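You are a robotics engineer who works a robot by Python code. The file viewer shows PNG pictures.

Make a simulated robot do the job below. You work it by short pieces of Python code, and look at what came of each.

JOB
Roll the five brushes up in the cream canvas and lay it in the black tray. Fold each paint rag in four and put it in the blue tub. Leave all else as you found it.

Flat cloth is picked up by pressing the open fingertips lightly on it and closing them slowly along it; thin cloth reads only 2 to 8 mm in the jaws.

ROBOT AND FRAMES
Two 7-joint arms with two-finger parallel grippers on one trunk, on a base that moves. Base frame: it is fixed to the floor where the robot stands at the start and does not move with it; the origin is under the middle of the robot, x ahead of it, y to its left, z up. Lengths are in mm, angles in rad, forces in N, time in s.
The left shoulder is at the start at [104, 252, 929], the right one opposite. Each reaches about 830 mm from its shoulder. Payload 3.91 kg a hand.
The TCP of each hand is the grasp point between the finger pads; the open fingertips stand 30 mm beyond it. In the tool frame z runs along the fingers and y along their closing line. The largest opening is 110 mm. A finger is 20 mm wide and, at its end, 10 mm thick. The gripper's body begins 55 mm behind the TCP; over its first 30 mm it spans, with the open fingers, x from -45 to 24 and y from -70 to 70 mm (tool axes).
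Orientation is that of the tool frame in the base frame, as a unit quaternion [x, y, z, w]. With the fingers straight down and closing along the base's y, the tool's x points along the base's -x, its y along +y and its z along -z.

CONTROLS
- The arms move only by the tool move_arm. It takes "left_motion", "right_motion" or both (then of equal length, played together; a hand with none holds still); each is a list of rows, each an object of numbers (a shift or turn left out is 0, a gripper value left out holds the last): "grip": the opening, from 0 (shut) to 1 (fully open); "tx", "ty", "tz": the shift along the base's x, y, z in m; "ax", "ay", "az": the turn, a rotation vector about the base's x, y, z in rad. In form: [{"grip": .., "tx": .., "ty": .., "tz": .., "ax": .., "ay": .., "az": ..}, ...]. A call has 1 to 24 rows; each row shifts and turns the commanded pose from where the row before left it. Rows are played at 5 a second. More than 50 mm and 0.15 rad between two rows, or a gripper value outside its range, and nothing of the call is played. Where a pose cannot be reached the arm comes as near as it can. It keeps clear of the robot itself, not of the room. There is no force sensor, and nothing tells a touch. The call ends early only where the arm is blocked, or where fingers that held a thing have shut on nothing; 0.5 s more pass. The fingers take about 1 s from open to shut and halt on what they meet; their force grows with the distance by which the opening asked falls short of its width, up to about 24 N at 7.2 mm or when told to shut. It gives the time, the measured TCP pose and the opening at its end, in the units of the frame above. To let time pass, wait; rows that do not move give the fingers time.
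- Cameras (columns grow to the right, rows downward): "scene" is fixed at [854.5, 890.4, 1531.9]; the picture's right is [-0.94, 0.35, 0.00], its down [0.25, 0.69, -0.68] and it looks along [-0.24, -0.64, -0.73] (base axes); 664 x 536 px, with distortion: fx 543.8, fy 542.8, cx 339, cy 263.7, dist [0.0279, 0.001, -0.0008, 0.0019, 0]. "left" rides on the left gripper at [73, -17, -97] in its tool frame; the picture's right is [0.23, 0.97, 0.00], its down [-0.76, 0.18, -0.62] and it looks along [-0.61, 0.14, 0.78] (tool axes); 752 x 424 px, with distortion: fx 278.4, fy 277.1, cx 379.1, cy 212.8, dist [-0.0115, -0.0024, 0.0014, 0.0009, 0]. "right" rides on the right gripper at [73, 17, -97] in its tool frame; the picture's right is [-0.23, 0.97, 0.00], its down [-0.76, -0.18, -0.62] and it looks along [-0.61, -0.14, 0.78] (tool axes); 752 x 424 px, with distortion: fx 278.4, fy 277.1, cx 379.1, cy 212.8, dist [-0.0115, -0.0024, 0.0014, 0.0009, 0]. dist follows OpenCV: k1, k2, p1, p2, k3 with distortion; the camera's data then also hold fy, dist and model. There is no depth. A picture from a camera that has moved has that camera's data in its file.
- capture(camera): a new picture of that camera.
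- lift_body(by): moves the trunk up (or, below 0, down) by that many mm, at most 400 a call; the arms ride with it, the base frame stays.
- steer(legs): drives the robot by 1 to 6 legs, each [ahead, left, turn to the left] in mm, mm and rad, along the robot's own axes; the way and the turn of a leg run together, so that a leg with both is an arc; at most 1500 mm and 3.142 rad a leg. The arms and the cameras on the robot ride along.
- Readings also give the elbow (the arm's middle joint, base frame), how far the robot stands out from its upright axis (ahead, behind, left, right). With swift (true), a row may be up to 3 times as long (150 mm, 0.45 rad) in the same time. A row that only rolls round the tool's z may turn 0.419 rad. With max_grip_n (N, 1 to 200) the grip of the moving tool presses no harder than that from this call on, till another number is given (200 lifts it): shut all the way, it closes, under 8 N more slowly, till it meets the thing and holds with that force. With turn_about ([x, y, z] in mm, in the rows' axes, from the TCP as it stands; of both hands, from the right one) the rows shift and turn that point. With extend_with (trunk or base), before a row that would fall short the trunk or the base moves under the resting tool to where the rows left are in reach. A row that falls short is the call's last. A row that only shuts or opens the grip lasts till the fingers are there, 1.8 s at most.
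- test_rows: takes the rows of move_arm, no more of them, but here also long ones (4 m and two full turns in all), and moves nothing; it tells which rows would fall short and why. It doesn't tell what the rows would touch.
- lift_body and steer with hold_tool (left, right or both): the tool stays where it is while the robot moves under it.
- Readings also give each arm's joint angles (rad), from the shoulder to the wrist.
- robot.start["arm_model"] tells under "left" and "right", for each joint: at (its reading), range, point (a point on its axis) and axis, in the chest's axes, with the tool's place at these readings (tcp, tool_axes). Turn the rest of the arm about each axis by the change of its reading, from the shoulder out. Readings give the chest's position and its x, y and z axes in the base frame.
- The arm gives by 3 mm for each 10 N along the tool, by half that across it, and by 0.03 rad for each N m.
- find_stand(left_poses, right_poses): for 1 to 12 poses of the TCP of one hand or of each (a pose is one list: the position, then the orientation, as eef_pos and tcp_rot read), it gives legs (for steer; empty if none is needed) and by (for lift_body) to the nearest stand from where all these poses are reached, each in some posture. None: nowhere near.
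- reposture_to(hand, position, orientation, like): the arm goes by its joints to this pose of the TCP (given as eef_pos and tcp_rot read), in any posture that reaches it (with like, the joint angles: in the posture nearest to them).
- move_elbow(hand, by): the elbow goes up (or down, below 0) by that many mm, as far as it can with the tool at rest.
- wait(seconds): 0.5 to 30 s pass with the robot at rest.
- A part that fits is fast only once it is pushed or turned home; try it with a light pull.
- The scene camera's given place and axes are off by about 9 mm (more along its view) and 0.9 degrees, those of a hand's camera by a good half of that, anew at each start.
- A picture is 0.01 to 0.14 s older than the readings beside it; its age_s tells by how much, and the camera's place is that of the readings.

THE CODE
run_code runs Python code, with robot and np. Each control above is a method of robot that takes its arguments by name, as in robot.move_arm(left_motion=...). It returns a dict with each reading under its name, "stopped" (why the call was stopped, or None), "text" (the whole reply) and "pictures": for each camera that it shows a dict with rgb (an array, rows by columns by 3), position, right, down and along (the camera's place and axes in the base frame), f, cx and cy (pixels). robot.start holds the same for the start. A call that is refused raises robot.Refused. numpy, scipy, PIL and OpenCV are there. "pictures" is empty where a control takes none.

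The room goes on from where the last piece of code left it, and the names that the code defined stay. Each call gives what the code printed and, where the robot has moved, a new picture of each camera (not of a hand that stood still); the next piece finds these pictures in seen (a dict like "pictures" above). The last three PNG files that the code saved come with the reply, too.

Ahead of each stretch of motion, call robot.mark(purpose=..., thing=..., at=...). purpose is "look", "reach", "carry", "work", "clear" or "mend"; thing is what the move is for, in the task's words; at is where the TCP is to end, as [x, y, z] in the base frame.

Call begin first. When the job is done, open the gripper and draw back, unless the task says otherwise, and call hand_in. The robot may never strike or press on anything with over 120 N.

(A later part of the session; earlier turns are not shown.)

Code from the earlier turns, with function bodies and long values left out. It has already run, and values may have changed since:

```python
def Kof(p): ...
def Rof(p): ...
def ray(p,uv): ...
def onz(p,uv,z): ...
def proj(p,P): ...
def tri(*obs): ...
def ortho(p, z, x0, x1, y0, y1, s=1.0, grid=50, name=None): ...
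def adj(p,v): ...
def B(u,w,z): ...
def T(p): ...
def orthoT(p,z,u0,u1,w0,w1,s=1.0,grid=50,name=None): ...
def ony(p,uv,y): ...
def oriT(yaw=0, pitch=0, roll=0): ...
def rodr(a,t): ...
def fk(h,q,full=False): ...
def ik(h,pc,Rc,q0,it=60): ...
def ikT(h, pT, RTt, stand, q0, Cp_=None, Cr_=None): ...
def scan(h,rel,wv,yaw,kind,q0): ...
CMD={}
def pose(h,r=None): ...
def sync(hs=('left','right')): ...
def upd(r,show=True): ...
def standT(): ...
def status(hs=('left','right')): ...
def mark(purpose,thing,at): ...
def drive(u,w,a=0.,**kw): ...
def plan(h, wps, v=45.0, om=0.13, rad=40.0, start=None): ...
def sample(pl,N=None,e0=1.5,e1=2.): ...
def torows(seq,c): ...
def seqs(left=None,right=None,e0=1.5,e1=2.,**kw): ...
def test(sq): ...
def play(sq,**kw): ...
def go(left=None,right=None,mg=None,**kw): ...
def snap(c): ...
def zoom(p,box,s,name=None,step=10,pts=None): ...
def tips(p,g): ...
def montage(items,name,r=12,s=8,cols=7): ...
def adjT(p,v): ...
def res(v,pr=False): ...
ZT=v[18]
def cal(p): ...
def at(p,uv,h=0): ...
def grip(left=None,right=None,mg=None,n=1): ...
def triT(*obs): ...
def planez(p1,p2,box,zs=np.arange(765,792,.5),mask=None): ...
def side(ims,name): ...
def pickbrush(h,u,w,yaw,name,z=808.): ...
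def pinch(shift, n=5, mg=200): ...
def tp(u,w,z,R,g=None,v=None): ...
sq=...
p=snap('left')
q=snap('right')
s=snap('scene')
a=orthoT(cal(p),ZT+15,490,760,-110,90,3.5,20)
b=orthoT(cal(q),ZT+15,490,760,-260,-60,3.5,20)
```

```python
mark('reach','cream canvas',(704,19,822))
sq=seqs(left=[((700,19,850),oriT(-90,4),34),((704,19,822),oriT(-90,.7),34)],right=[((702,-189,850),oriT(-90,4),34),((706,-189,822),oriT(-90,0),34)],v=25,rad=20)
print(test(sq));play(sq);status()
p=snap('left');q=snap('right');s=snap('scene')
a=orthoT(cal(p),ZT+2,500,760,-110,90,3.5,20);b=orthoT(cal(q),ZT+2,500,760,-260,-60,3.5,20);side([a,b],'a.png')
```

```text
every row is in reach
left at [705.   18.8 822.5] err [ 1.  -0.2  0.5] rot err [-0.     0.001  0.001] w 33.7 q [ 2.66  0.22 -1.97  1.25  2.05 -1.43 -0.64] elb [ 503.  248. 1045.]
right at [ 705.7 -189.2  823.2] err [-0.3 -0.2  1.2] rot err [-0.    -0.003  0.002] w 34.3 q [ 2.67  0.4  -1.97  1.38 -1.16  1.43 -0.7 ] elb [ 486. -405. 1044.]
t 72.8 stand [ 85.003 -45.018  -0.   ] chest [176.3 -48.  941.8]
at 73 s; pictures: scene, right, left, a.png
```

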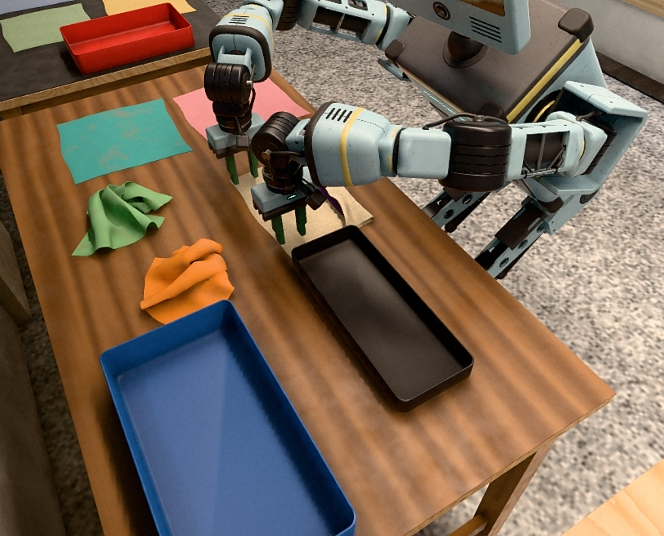

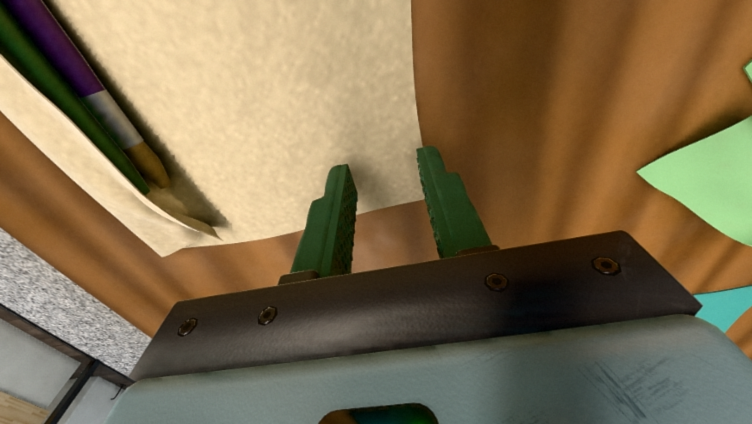

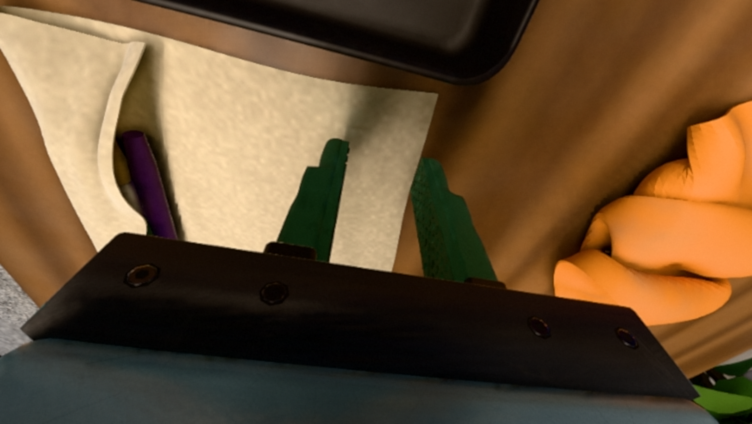

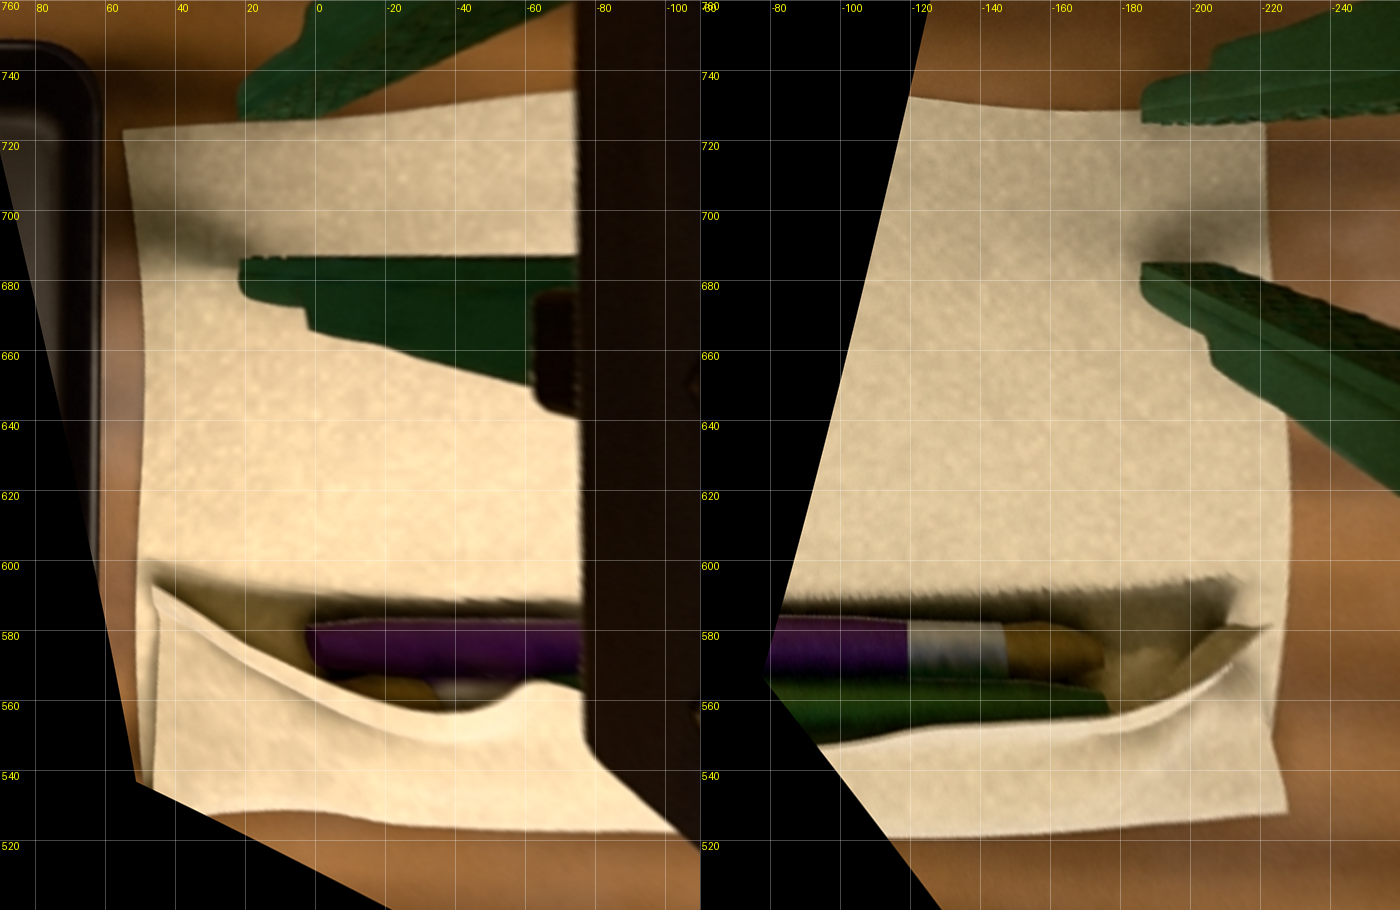

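```python
mark('reach','cream canvas',(702.5,19,806))
go(left=[((702.5,19,806),oriT(-90,.6),34)],right=[((706.5,-189,806),oriT(-90,.15),34)],v=8);status()
mark('work','cream canvas',(690,19,806))
pinch({'left':(-13,0,0),'right':(-13,0,0)},n=6);status()
p=snap('left');q=snap('right');s=snap('scene')
side([zoom(p,(290,60,490,270),4,step=0),zoom(q,(290,60,490,270),4,step=0)],'a.png')
```

```text
left at [703.5  18.4 806.7] err [ 1.  -0.6  0.7] rot err [-0.     0.002  0.001] w 33.9 q [ 2.63  0.22 -1.97  1.27  2.02 -1.4  -0.63] elb [ 505.  249. 1038.]
right at [ 706.  -188.9  807.1] err [-0.5  0.1  1.1] rot err [-0.    -0.005  0.002] w 34.3 q [ 2.65  0.4  -1.98  1.39 -1.18  1.4  -0.7 ] elb [ 489. -405. 1037.]
t 74.0 stand [ 85.003 -45.018  -0.   ] chest [176.3 -48.  941.8]
left at [690.5  18.3 806.9] err [ 1.  -0.7  0.9] rot err [-0.    -0.     0.002] w 1.7 q [ 2.65  0.25 -1.97  1.35  2.02 -1.39 -0.58] elb [ 503.  258. 1042.]
right at [ 693.4 -188.7  807.8] err [-0.1  0.3  1.8] rot err [-0.    -0.005  0.002] w 1.8 q [ 2.66  0.43 -1.98  1.45 -1.18  1.39 -0.66] elb [ 485. -414. 1040.]
t 75.6 stand [ 85.003 -45.018  -0.   ] chest [176.3 -48.  941.7]
at 76 s; pictures: scene, right, left, a.png
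```

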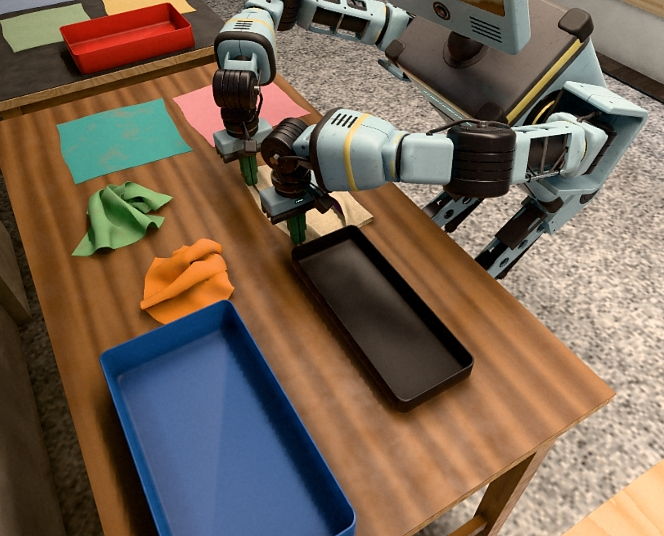

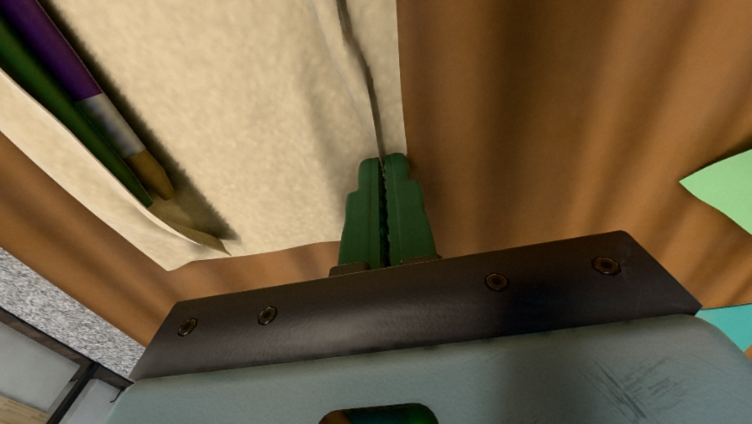

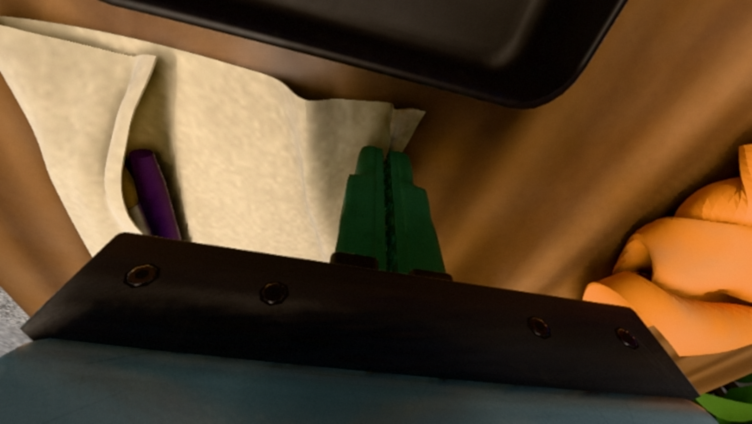

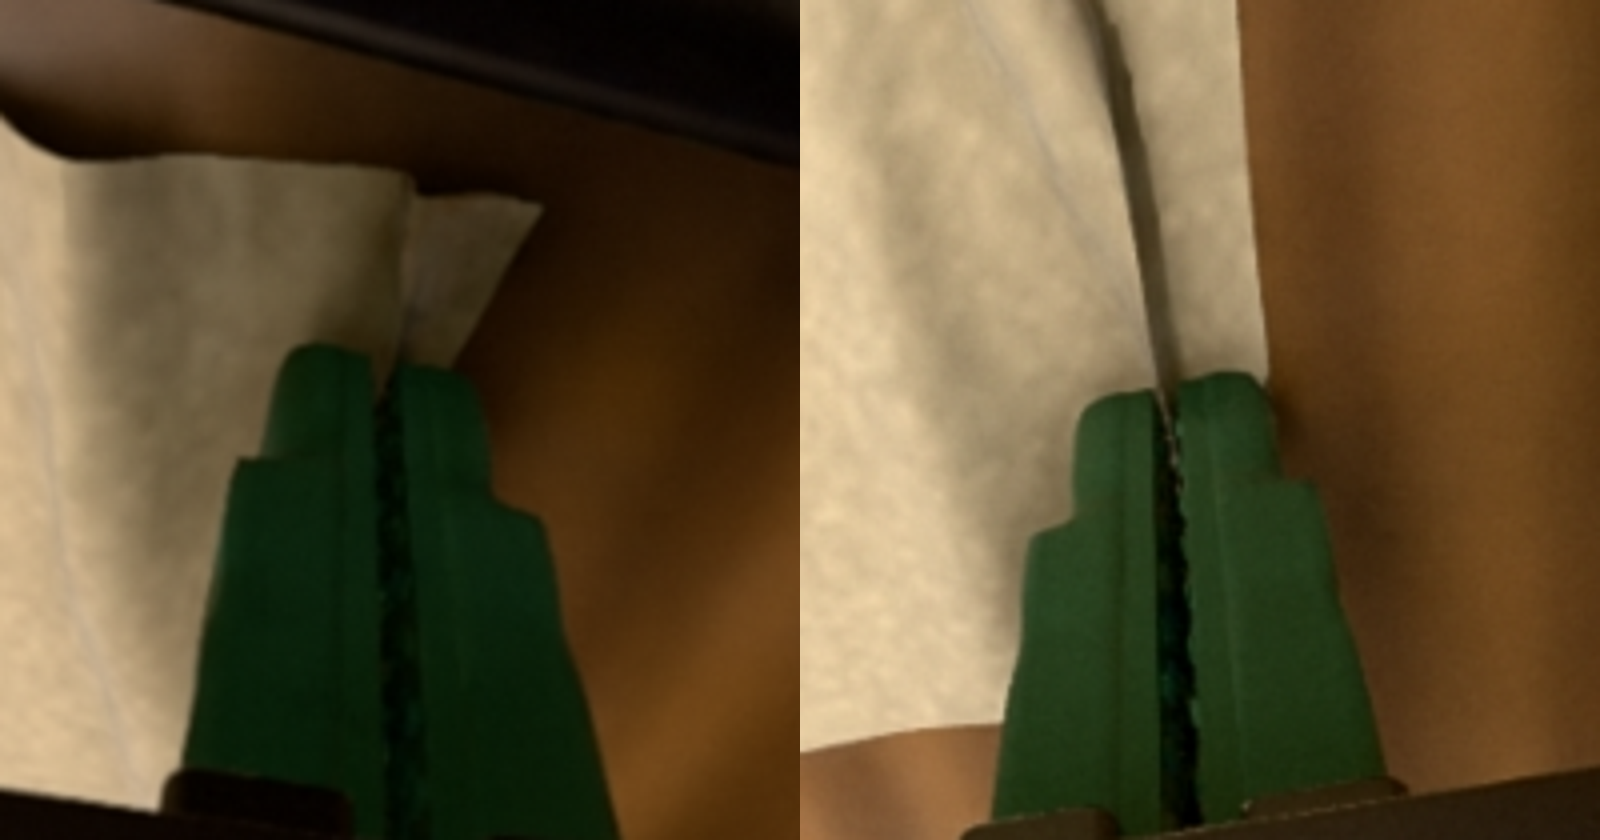

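```python
def both(pts,wl,wr,yaw=-90): return dict(left=[tp(u,wl,z,oriT(yaw,a)) for u,z,a in pts],right=[tp(u,wr,z,oriT(yaw,a)) for u,z,a in pts])
sq=seqs(**both([(688,805,0),(665,850,-5),(625,878,-12),(575,882,-20)],19,-189),v=22,rad=25)
print(test(sq))
mark('work','cream canvas',(565,19,910))
play(sq);status()
p=snap('left');q=snap('right');s=snap('scene')
zoom(s,(270,120,420,250),8,'b.png',step=0)
```

```text
every row is in reach
left at [565.6  18.9 911.1] err [ 0.9 -0.1  0.9] rot err [0.003 0.005 0.003] w 1.7 q [ 2.7   0.46 -1.53  2.01  1.68 -1.62 -0.01] elb [ 475.  324. 1063.]
right at [ 564.6 -188.9  911.1] err [-0.2  0.1  0.9] rot err [ 0.001 -0.002  0.003] w 1.8 q [ 2.67  0.69 -1.49  2.12 -1.47  1.64 -0.13] elb [ 443. -489. 1042.]
t 78.3 stand [ 85.102 -45.036  -0.   ] chest [176.3 -48.1 942.1]
at 79 s; pictures: scene, right, left, b.png
```

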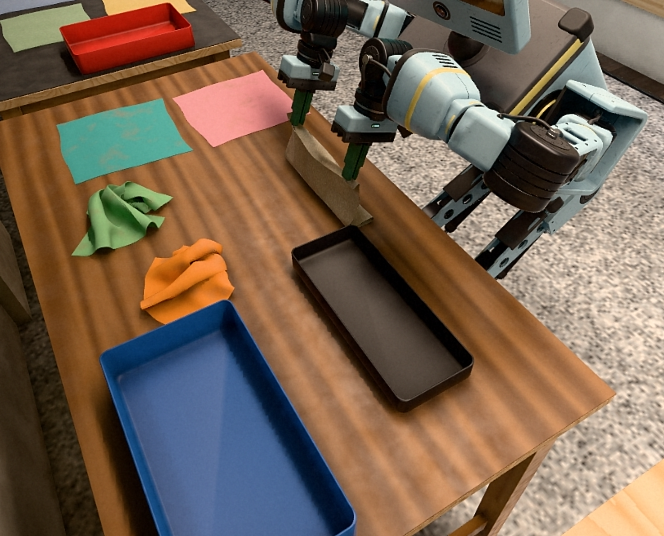

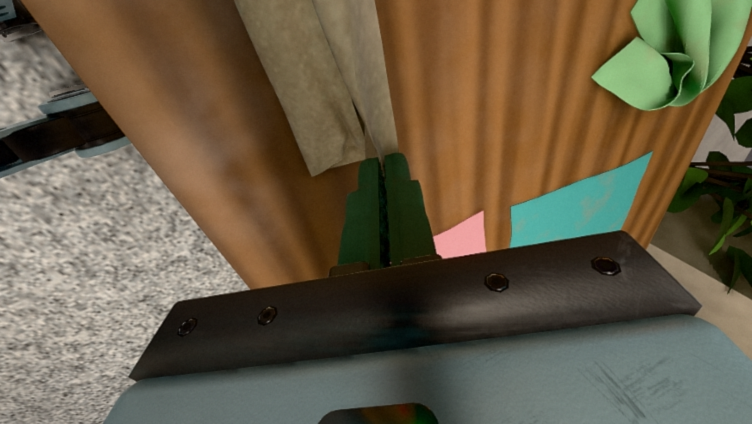

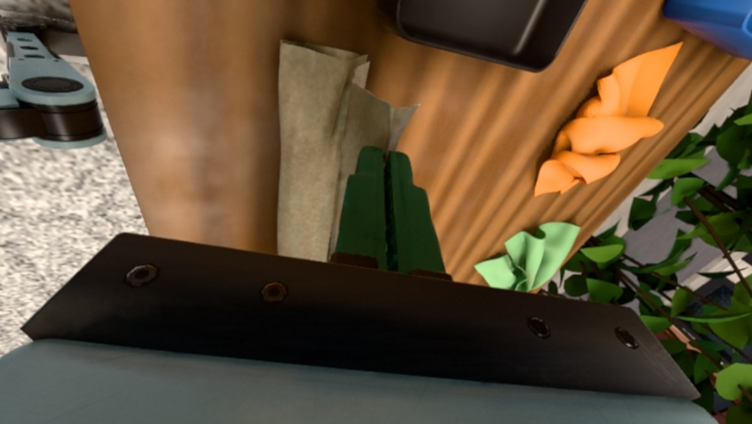

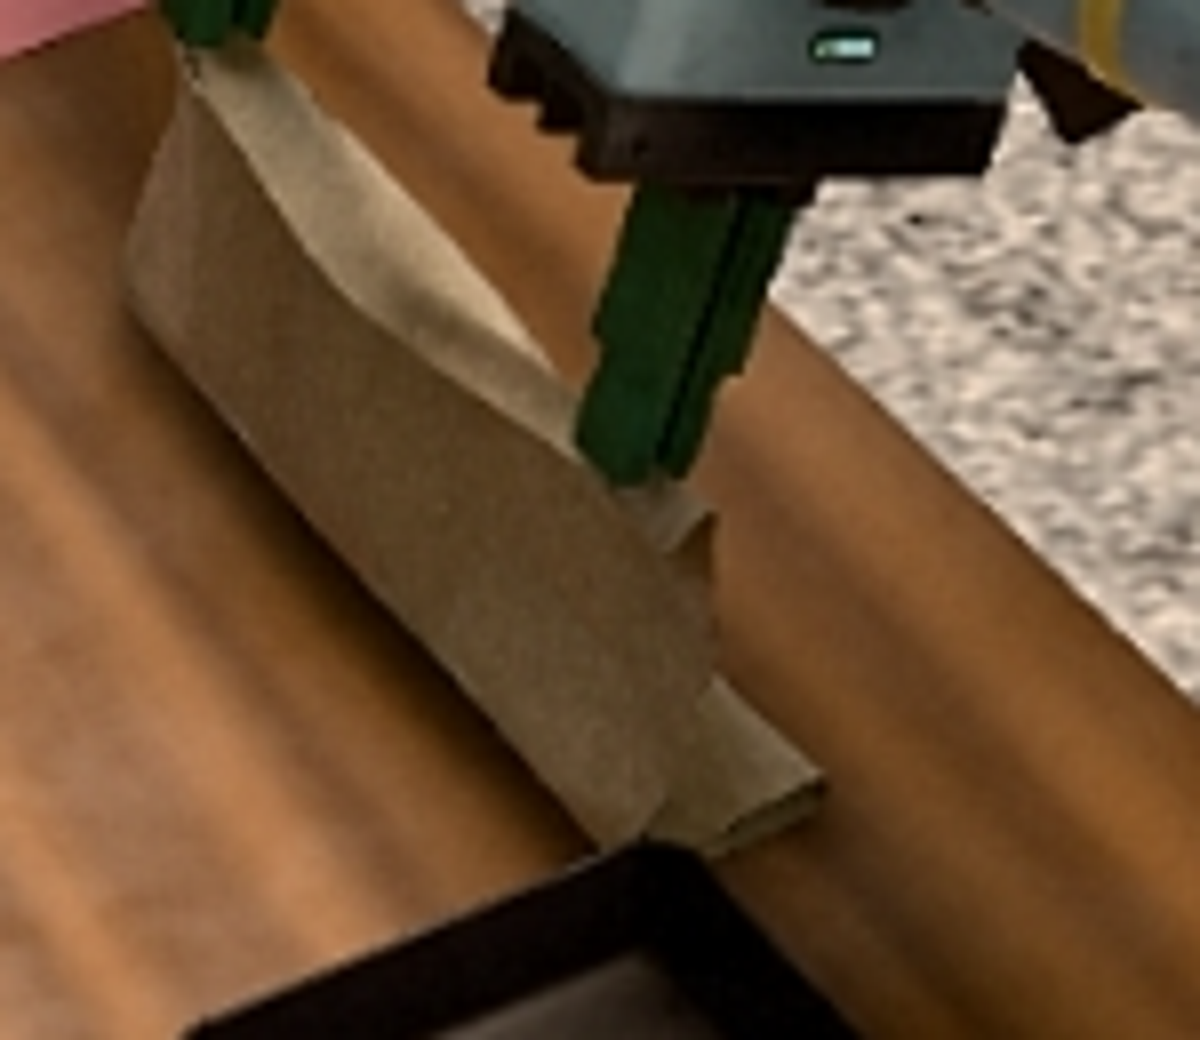

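```python
sq=seqs(**both([(543,872,-23),(515,845,-24),(504,815,-22),(508,790,-20)],19,-189),v=16,rad=20)
print(test(sq))
mark('work','cream canvas',(498,19,818))
play(sq);status()
p=snap('left');q=snap('right');s=snap('scene')
zoom(s,(270,120,420,250),8,'b.png',step=0)
side([zoom(p,(320,20,560,270),3.3,step=0),zoom(q,(300,0,540,270),3.3,step=0)],'a.png')
```

```text
every row is in reach
left at [498.7  18.8 818.3] err [ 1.  -0.2  0.1] rot err [ 0.004 -0.003  0.003] w 1.7 q [ 2.53  0.45 -1.57  2.32  1.5  -1.6   0.3 ] elb [ 494.  319. 1014.]
right at [ 498.3 -189.2  818.6] err [ 0.5 -0.2  0.4] rot err [-0.001  0.001 -0.   ] w 1.8 q [ 2.56  0.72 -1.59  2.45 -1.64  1.57  0.16] elb [ 449. -497. 1007.]
t 81.0 stand [ 85.003 -45.018  -0.   ] chest [176.3 -48.1 941.9]
at 81 s; pictures: scene, right, left, b.png, a.png
```

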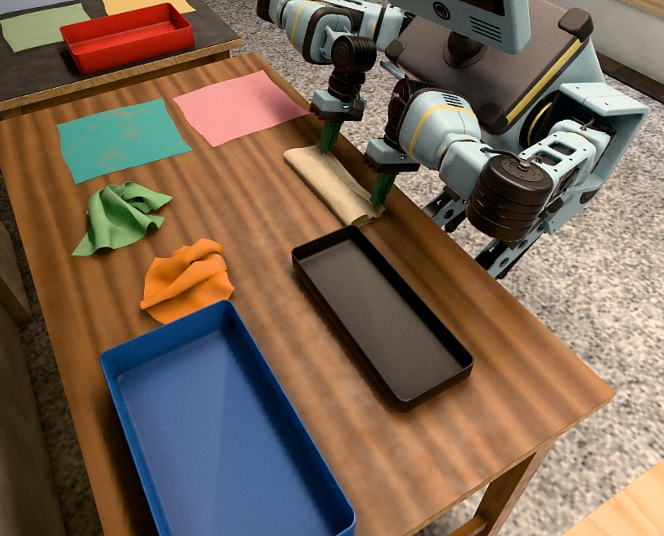

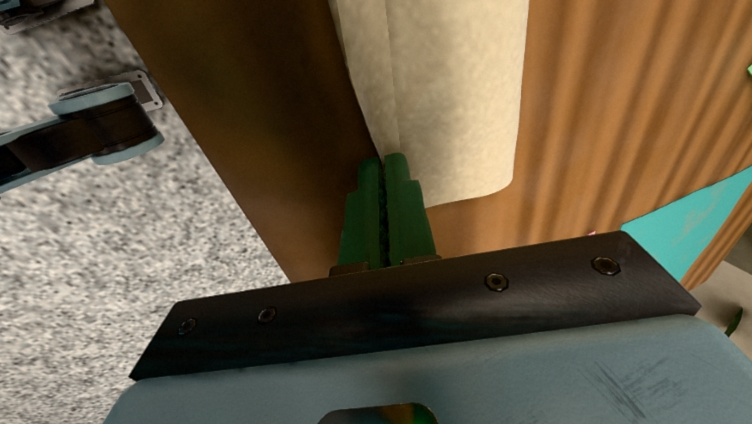

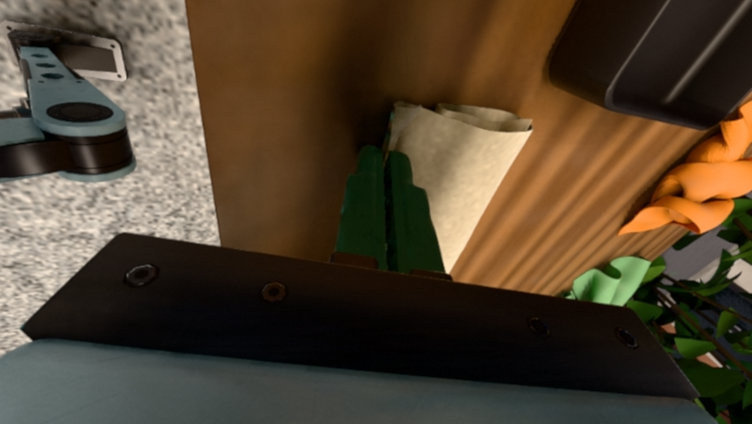

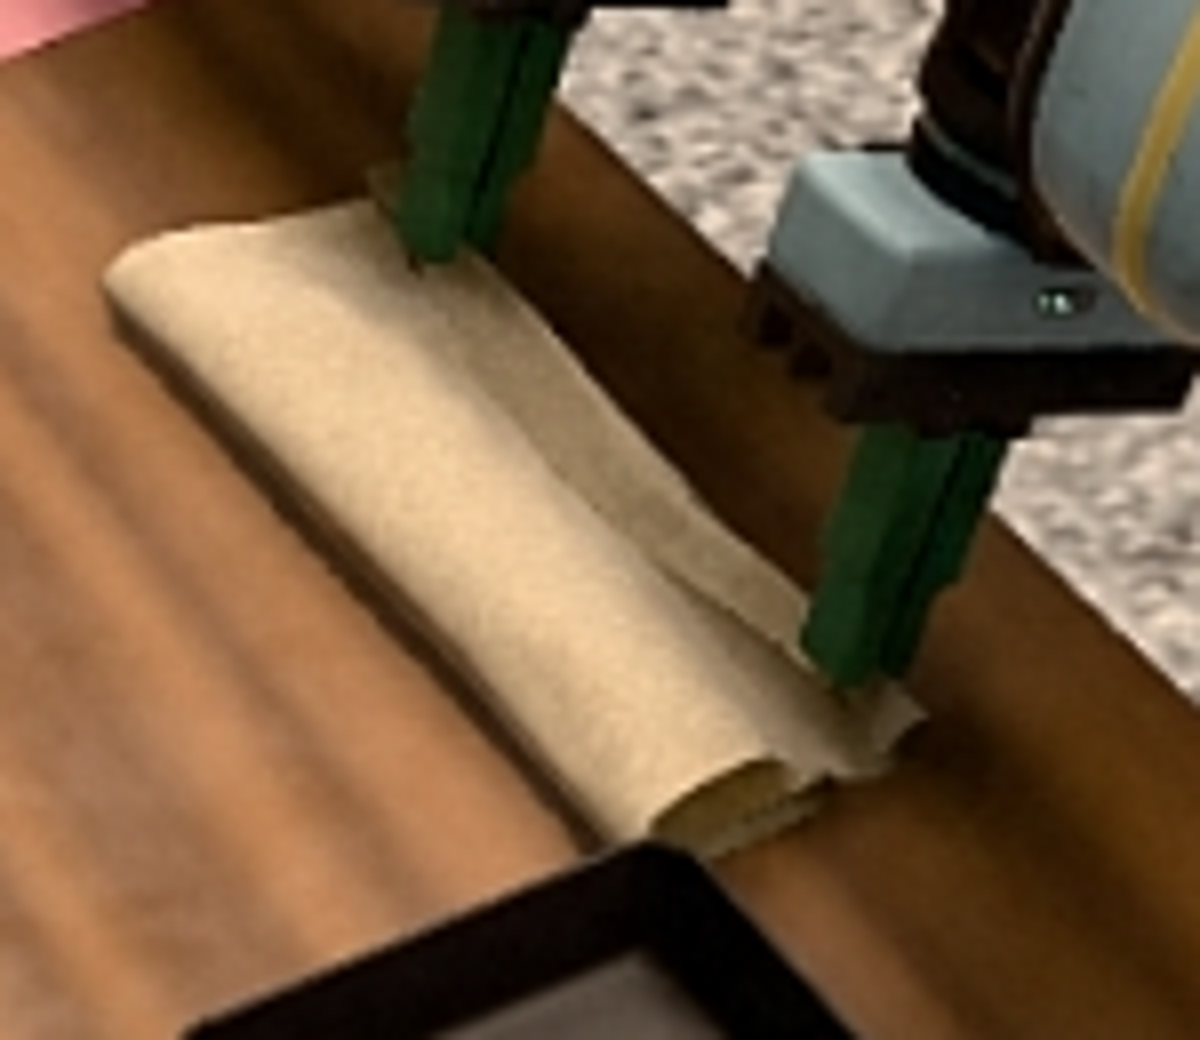

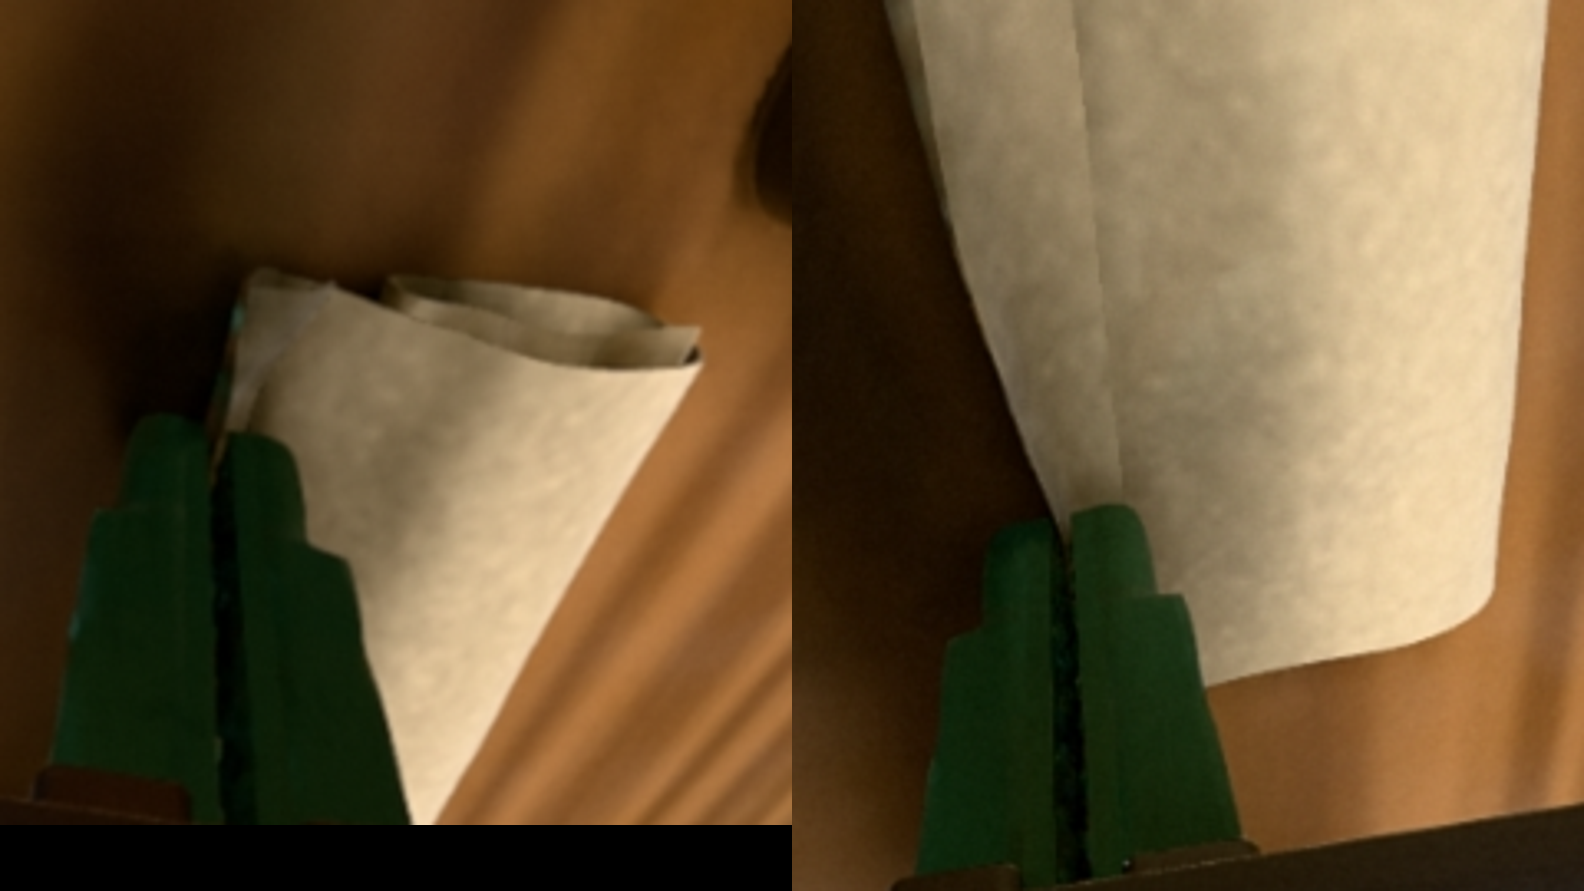

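```python
go(**both([(499,788,-20)],19,-189),v=6)
mark('clear','cream canvas',(480,19,850))
CMD['left'][2]=CMD['right'][2]=2
grip(16,16,n=2)
sq=seqs(left=[tp(488,19,803,oriT(-90,-18),20,10),tp(500,10,850,oriT(-90,-10),45),tp(560,-86,850,oriT(-90,0),85)],
        right=[tp(488,-189,803,oriT(-90,-18),20,10),tp(500,-230,850,oriT(-90,-10),30),tp(540,-400,860,oriT(-90,0),34)],v=30,rad=20)
print(test(sq))
play(sq);status()
p=snap('left');q=snap('right');s=snap('scene')
orthoT(cal(p),ZT+12,440,680,-260,90,3.5,20,'a.png')
zoom(s,(270,120,420,250),8,'b.png',step=0)
```

```text
every row is in reach
left at [561.1 -86.2 881.1] err [ 1.1 -0.2  1.1] rot err [0.    0.003 0.002] w 85.7 q [ 2.54  0.12 -1.47  1.6   1.86 -1.69 -0.06] elb [ 512.  215. 1025.]
right at [ 540.2 -400.4  890.9] err [ 0.2 -0.4  0.9] rot err [-0.001 -0.006  0.002] w 33.2 q [ 2.59  1.21 -1.48  2.02 -1.29  1.87 -0.72] elb [ 327. -601.  980.]
t 86.1 stand [ 85.003 -45.018  -0.   ] chest [175.9 -47.9 943. ]
at 86 s; pictures: scene, right, left, a.png, b.png
```

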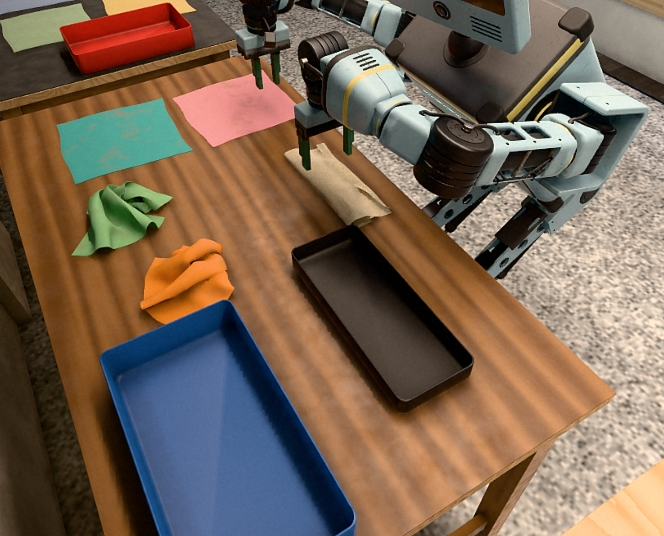

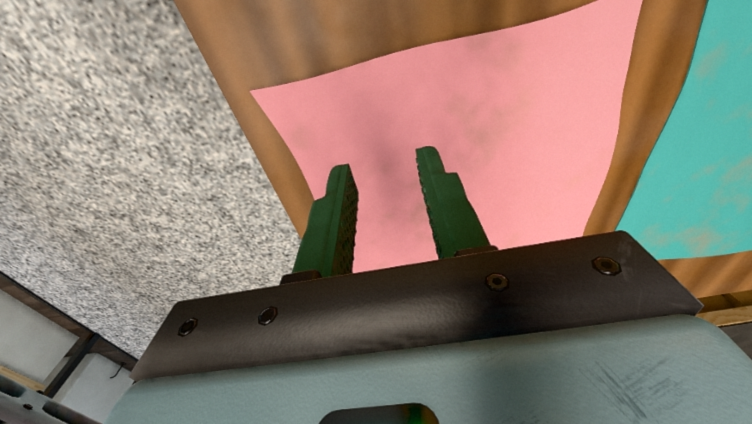

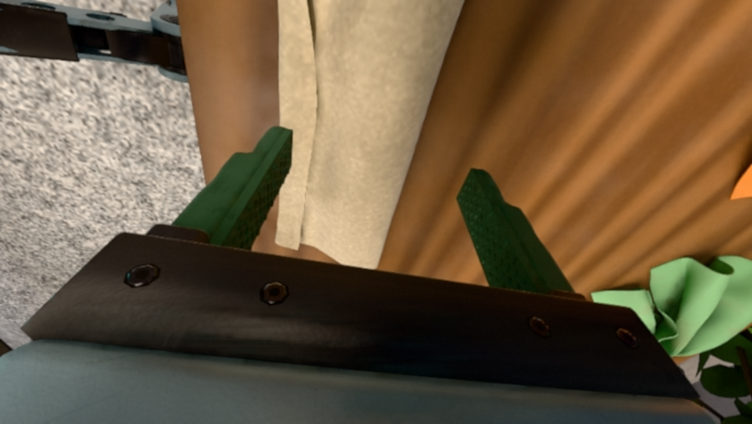

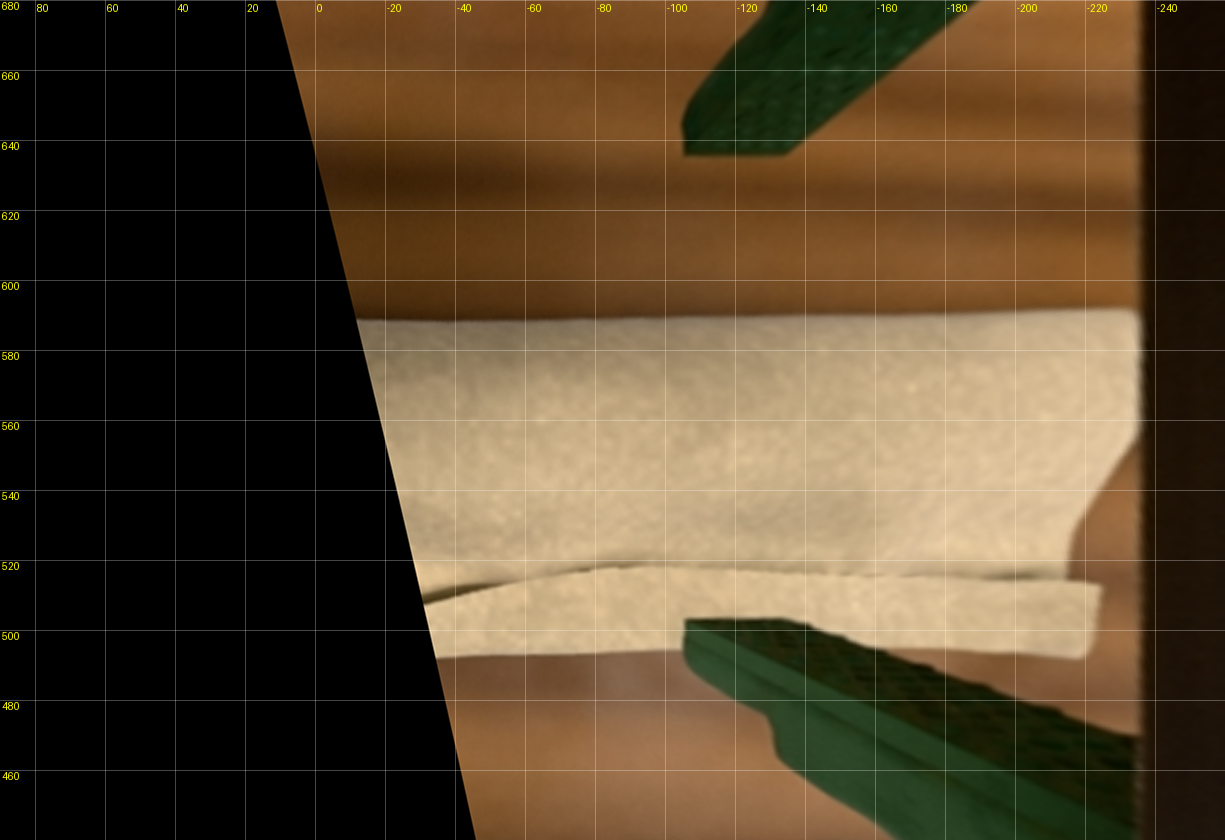

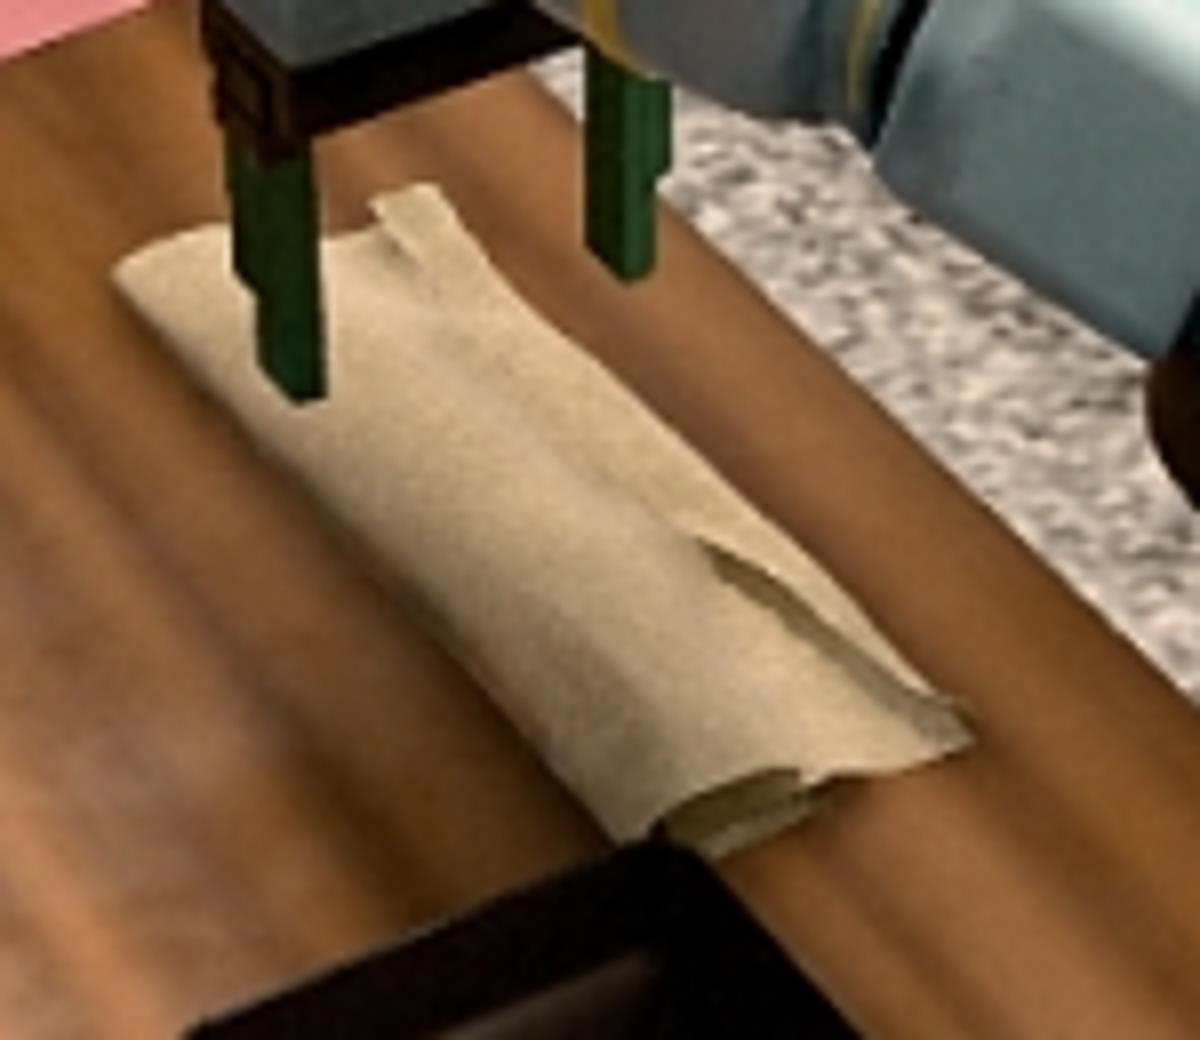

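```python
print(at(s,(375,217),2),triT((p,(378,267)),(s,(284,154))))
mark('reach','cream canvas with the brushes',(560,-86,811))
go(left=[((560.5,-86,840),oriT(-90,.6),72),((560.5,-86,811),None,72,12)],v=25);status(['left'])
p=snap('left');s1=snap('scene')
mark('work','cream canvas with the brushes',(553,-86,811))
p0=CMD['left'][0].copy();R=CMD['left'][1]
play({'left':[[p0+np.array([-1.6*(i+1),0,0]),R,72-6*(i+1)] for i in range(5)]},max_grip_n=12);status(['left'])
grip(left=0,mg=12);status(['left'])
p2=snap('left');s=snap('scene')
side([zoom(s1,(270,130,410,250),5.5,step=0),zoom(s,(270,130,410,250),5.5,step=0)],'b.png')
```

```text
[526.7  46.1 779.4] (array([ 592.6, -229. ,  790.5]), [0.9, 0.9])
left at [561.5 -86.1 811.7] err [ 1.  -0.1  0.7] rot err [ 0.005 -0.001  0.002] w 71.7 q [ 2.44  0.14 -1.56  1.66  1.76 -1.6  -0.04] elb [521. 219. 989.]
t 87.6 stand [ 85.003 -45.018  -0.   ] chest [176.6 -47.8 941.5]
left at [553.3 -86.5 811.8] err [ 0.8 -0.5  0.8] rot err [-0.002  0.001  0.002] w 42.1 q [ 2.44  0.14 -1.55  1.69  1.76 -1.59 -0.01] elb [521. 221. 989.]
t 89.0 stand [ 85.003 -45.018  -0.   ] chest [176.5 -47.9 941.5]
left at [553.5 -86.1 812.6] err [ 1.  -0.1  1.6] rot err [-0.002  0.001  0.002] w 36.5 q [ 2.44  0.14 -1.55  1.69  1.76 -1.6  -0.01] elb [521. 221. 989.]
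t 89.9 stand [ 85.003 -45.018  -0.   ] chest [176.5 -47.9 941.5]
at 90 s; pictures: scene, left, b.png
```

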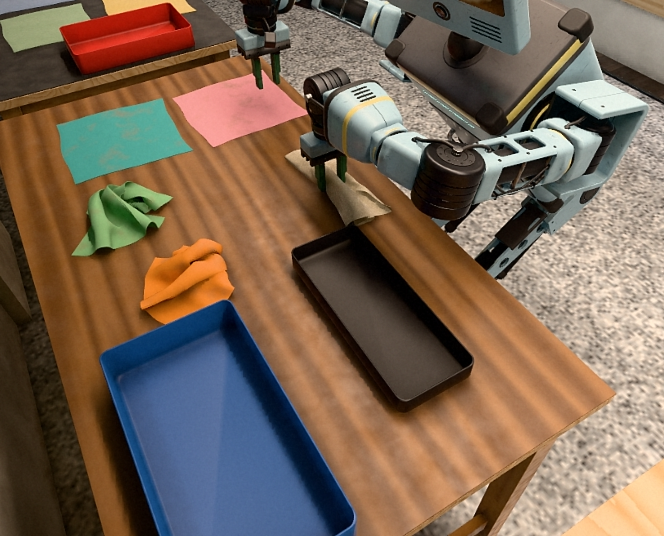

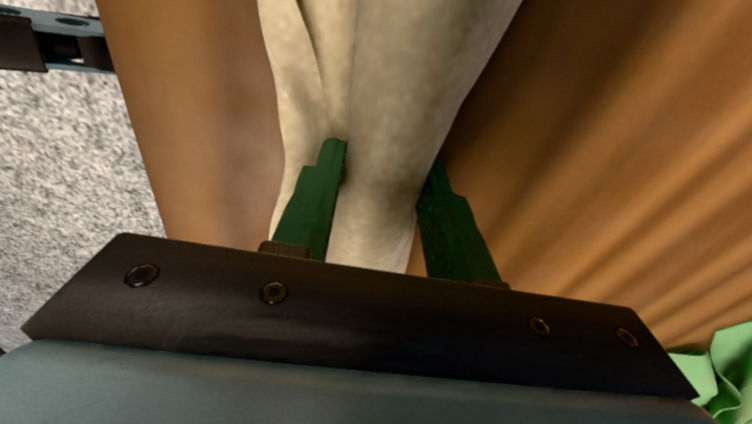

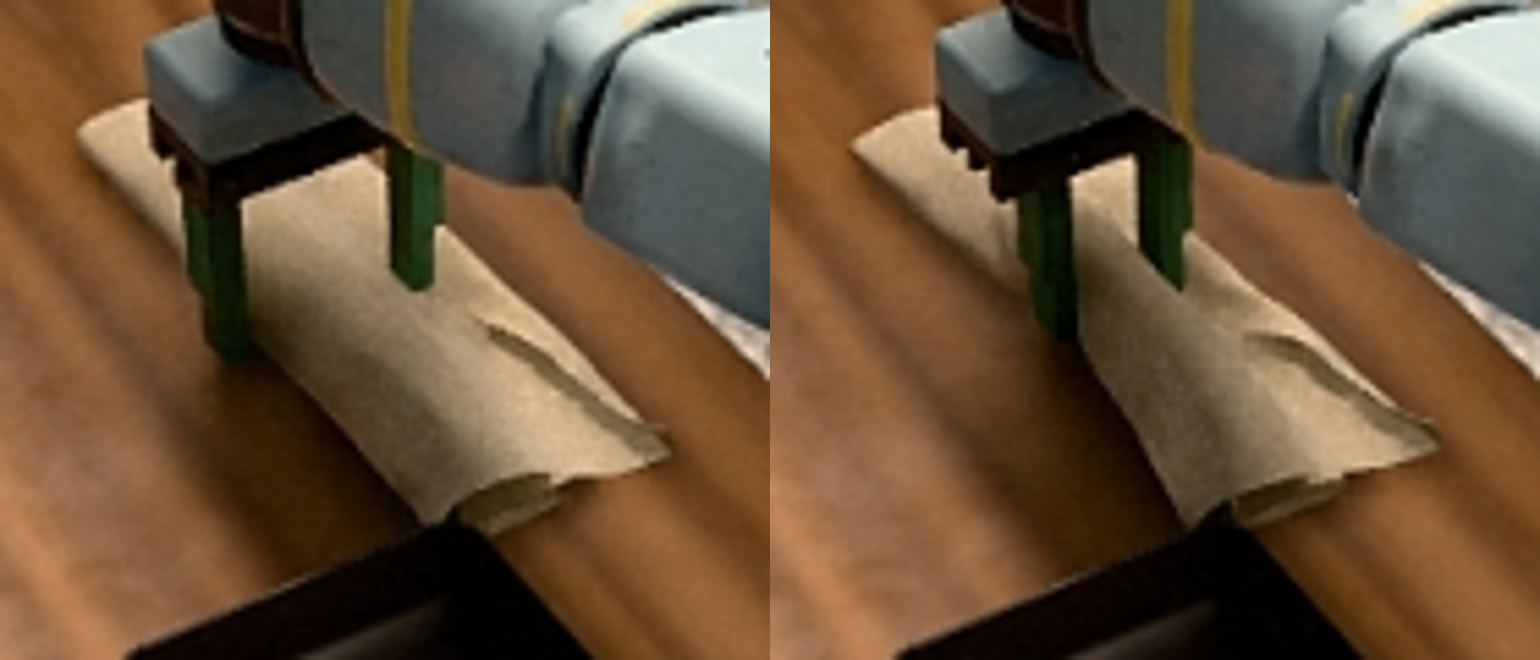

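```python
sq=seqs(left=[tp(553,-86,800,oriT(-90,0),None,10),tp(575,-86,850,oriT(-90,-25))],v=20,rad=15)
print(test(sq))
mark('carry','cream canvas with the brushes',(562,-86,877))
play(sq);status(['left'])
p=snap('left');s=snap('scene')
zoom(s,(260,100,410,250),8,'b.png',step=0)
```

```text
every row is in reach
left at [562.9 -86.4 878.2] err [ 0.5 -0.4  1. ] rot err [ 0.003 -0.     0.003] w 35.4 q [ 2.64  0.14 -1.56  1.87  1.52 -1.59  0.16] elb [ 502.  221. 1054.]
t 95.7 stand [ 85.003 -45.018  -0.   ] chest [176.3 -48.  942.4]
at 96 s; pictures: scene, left, b.png
```

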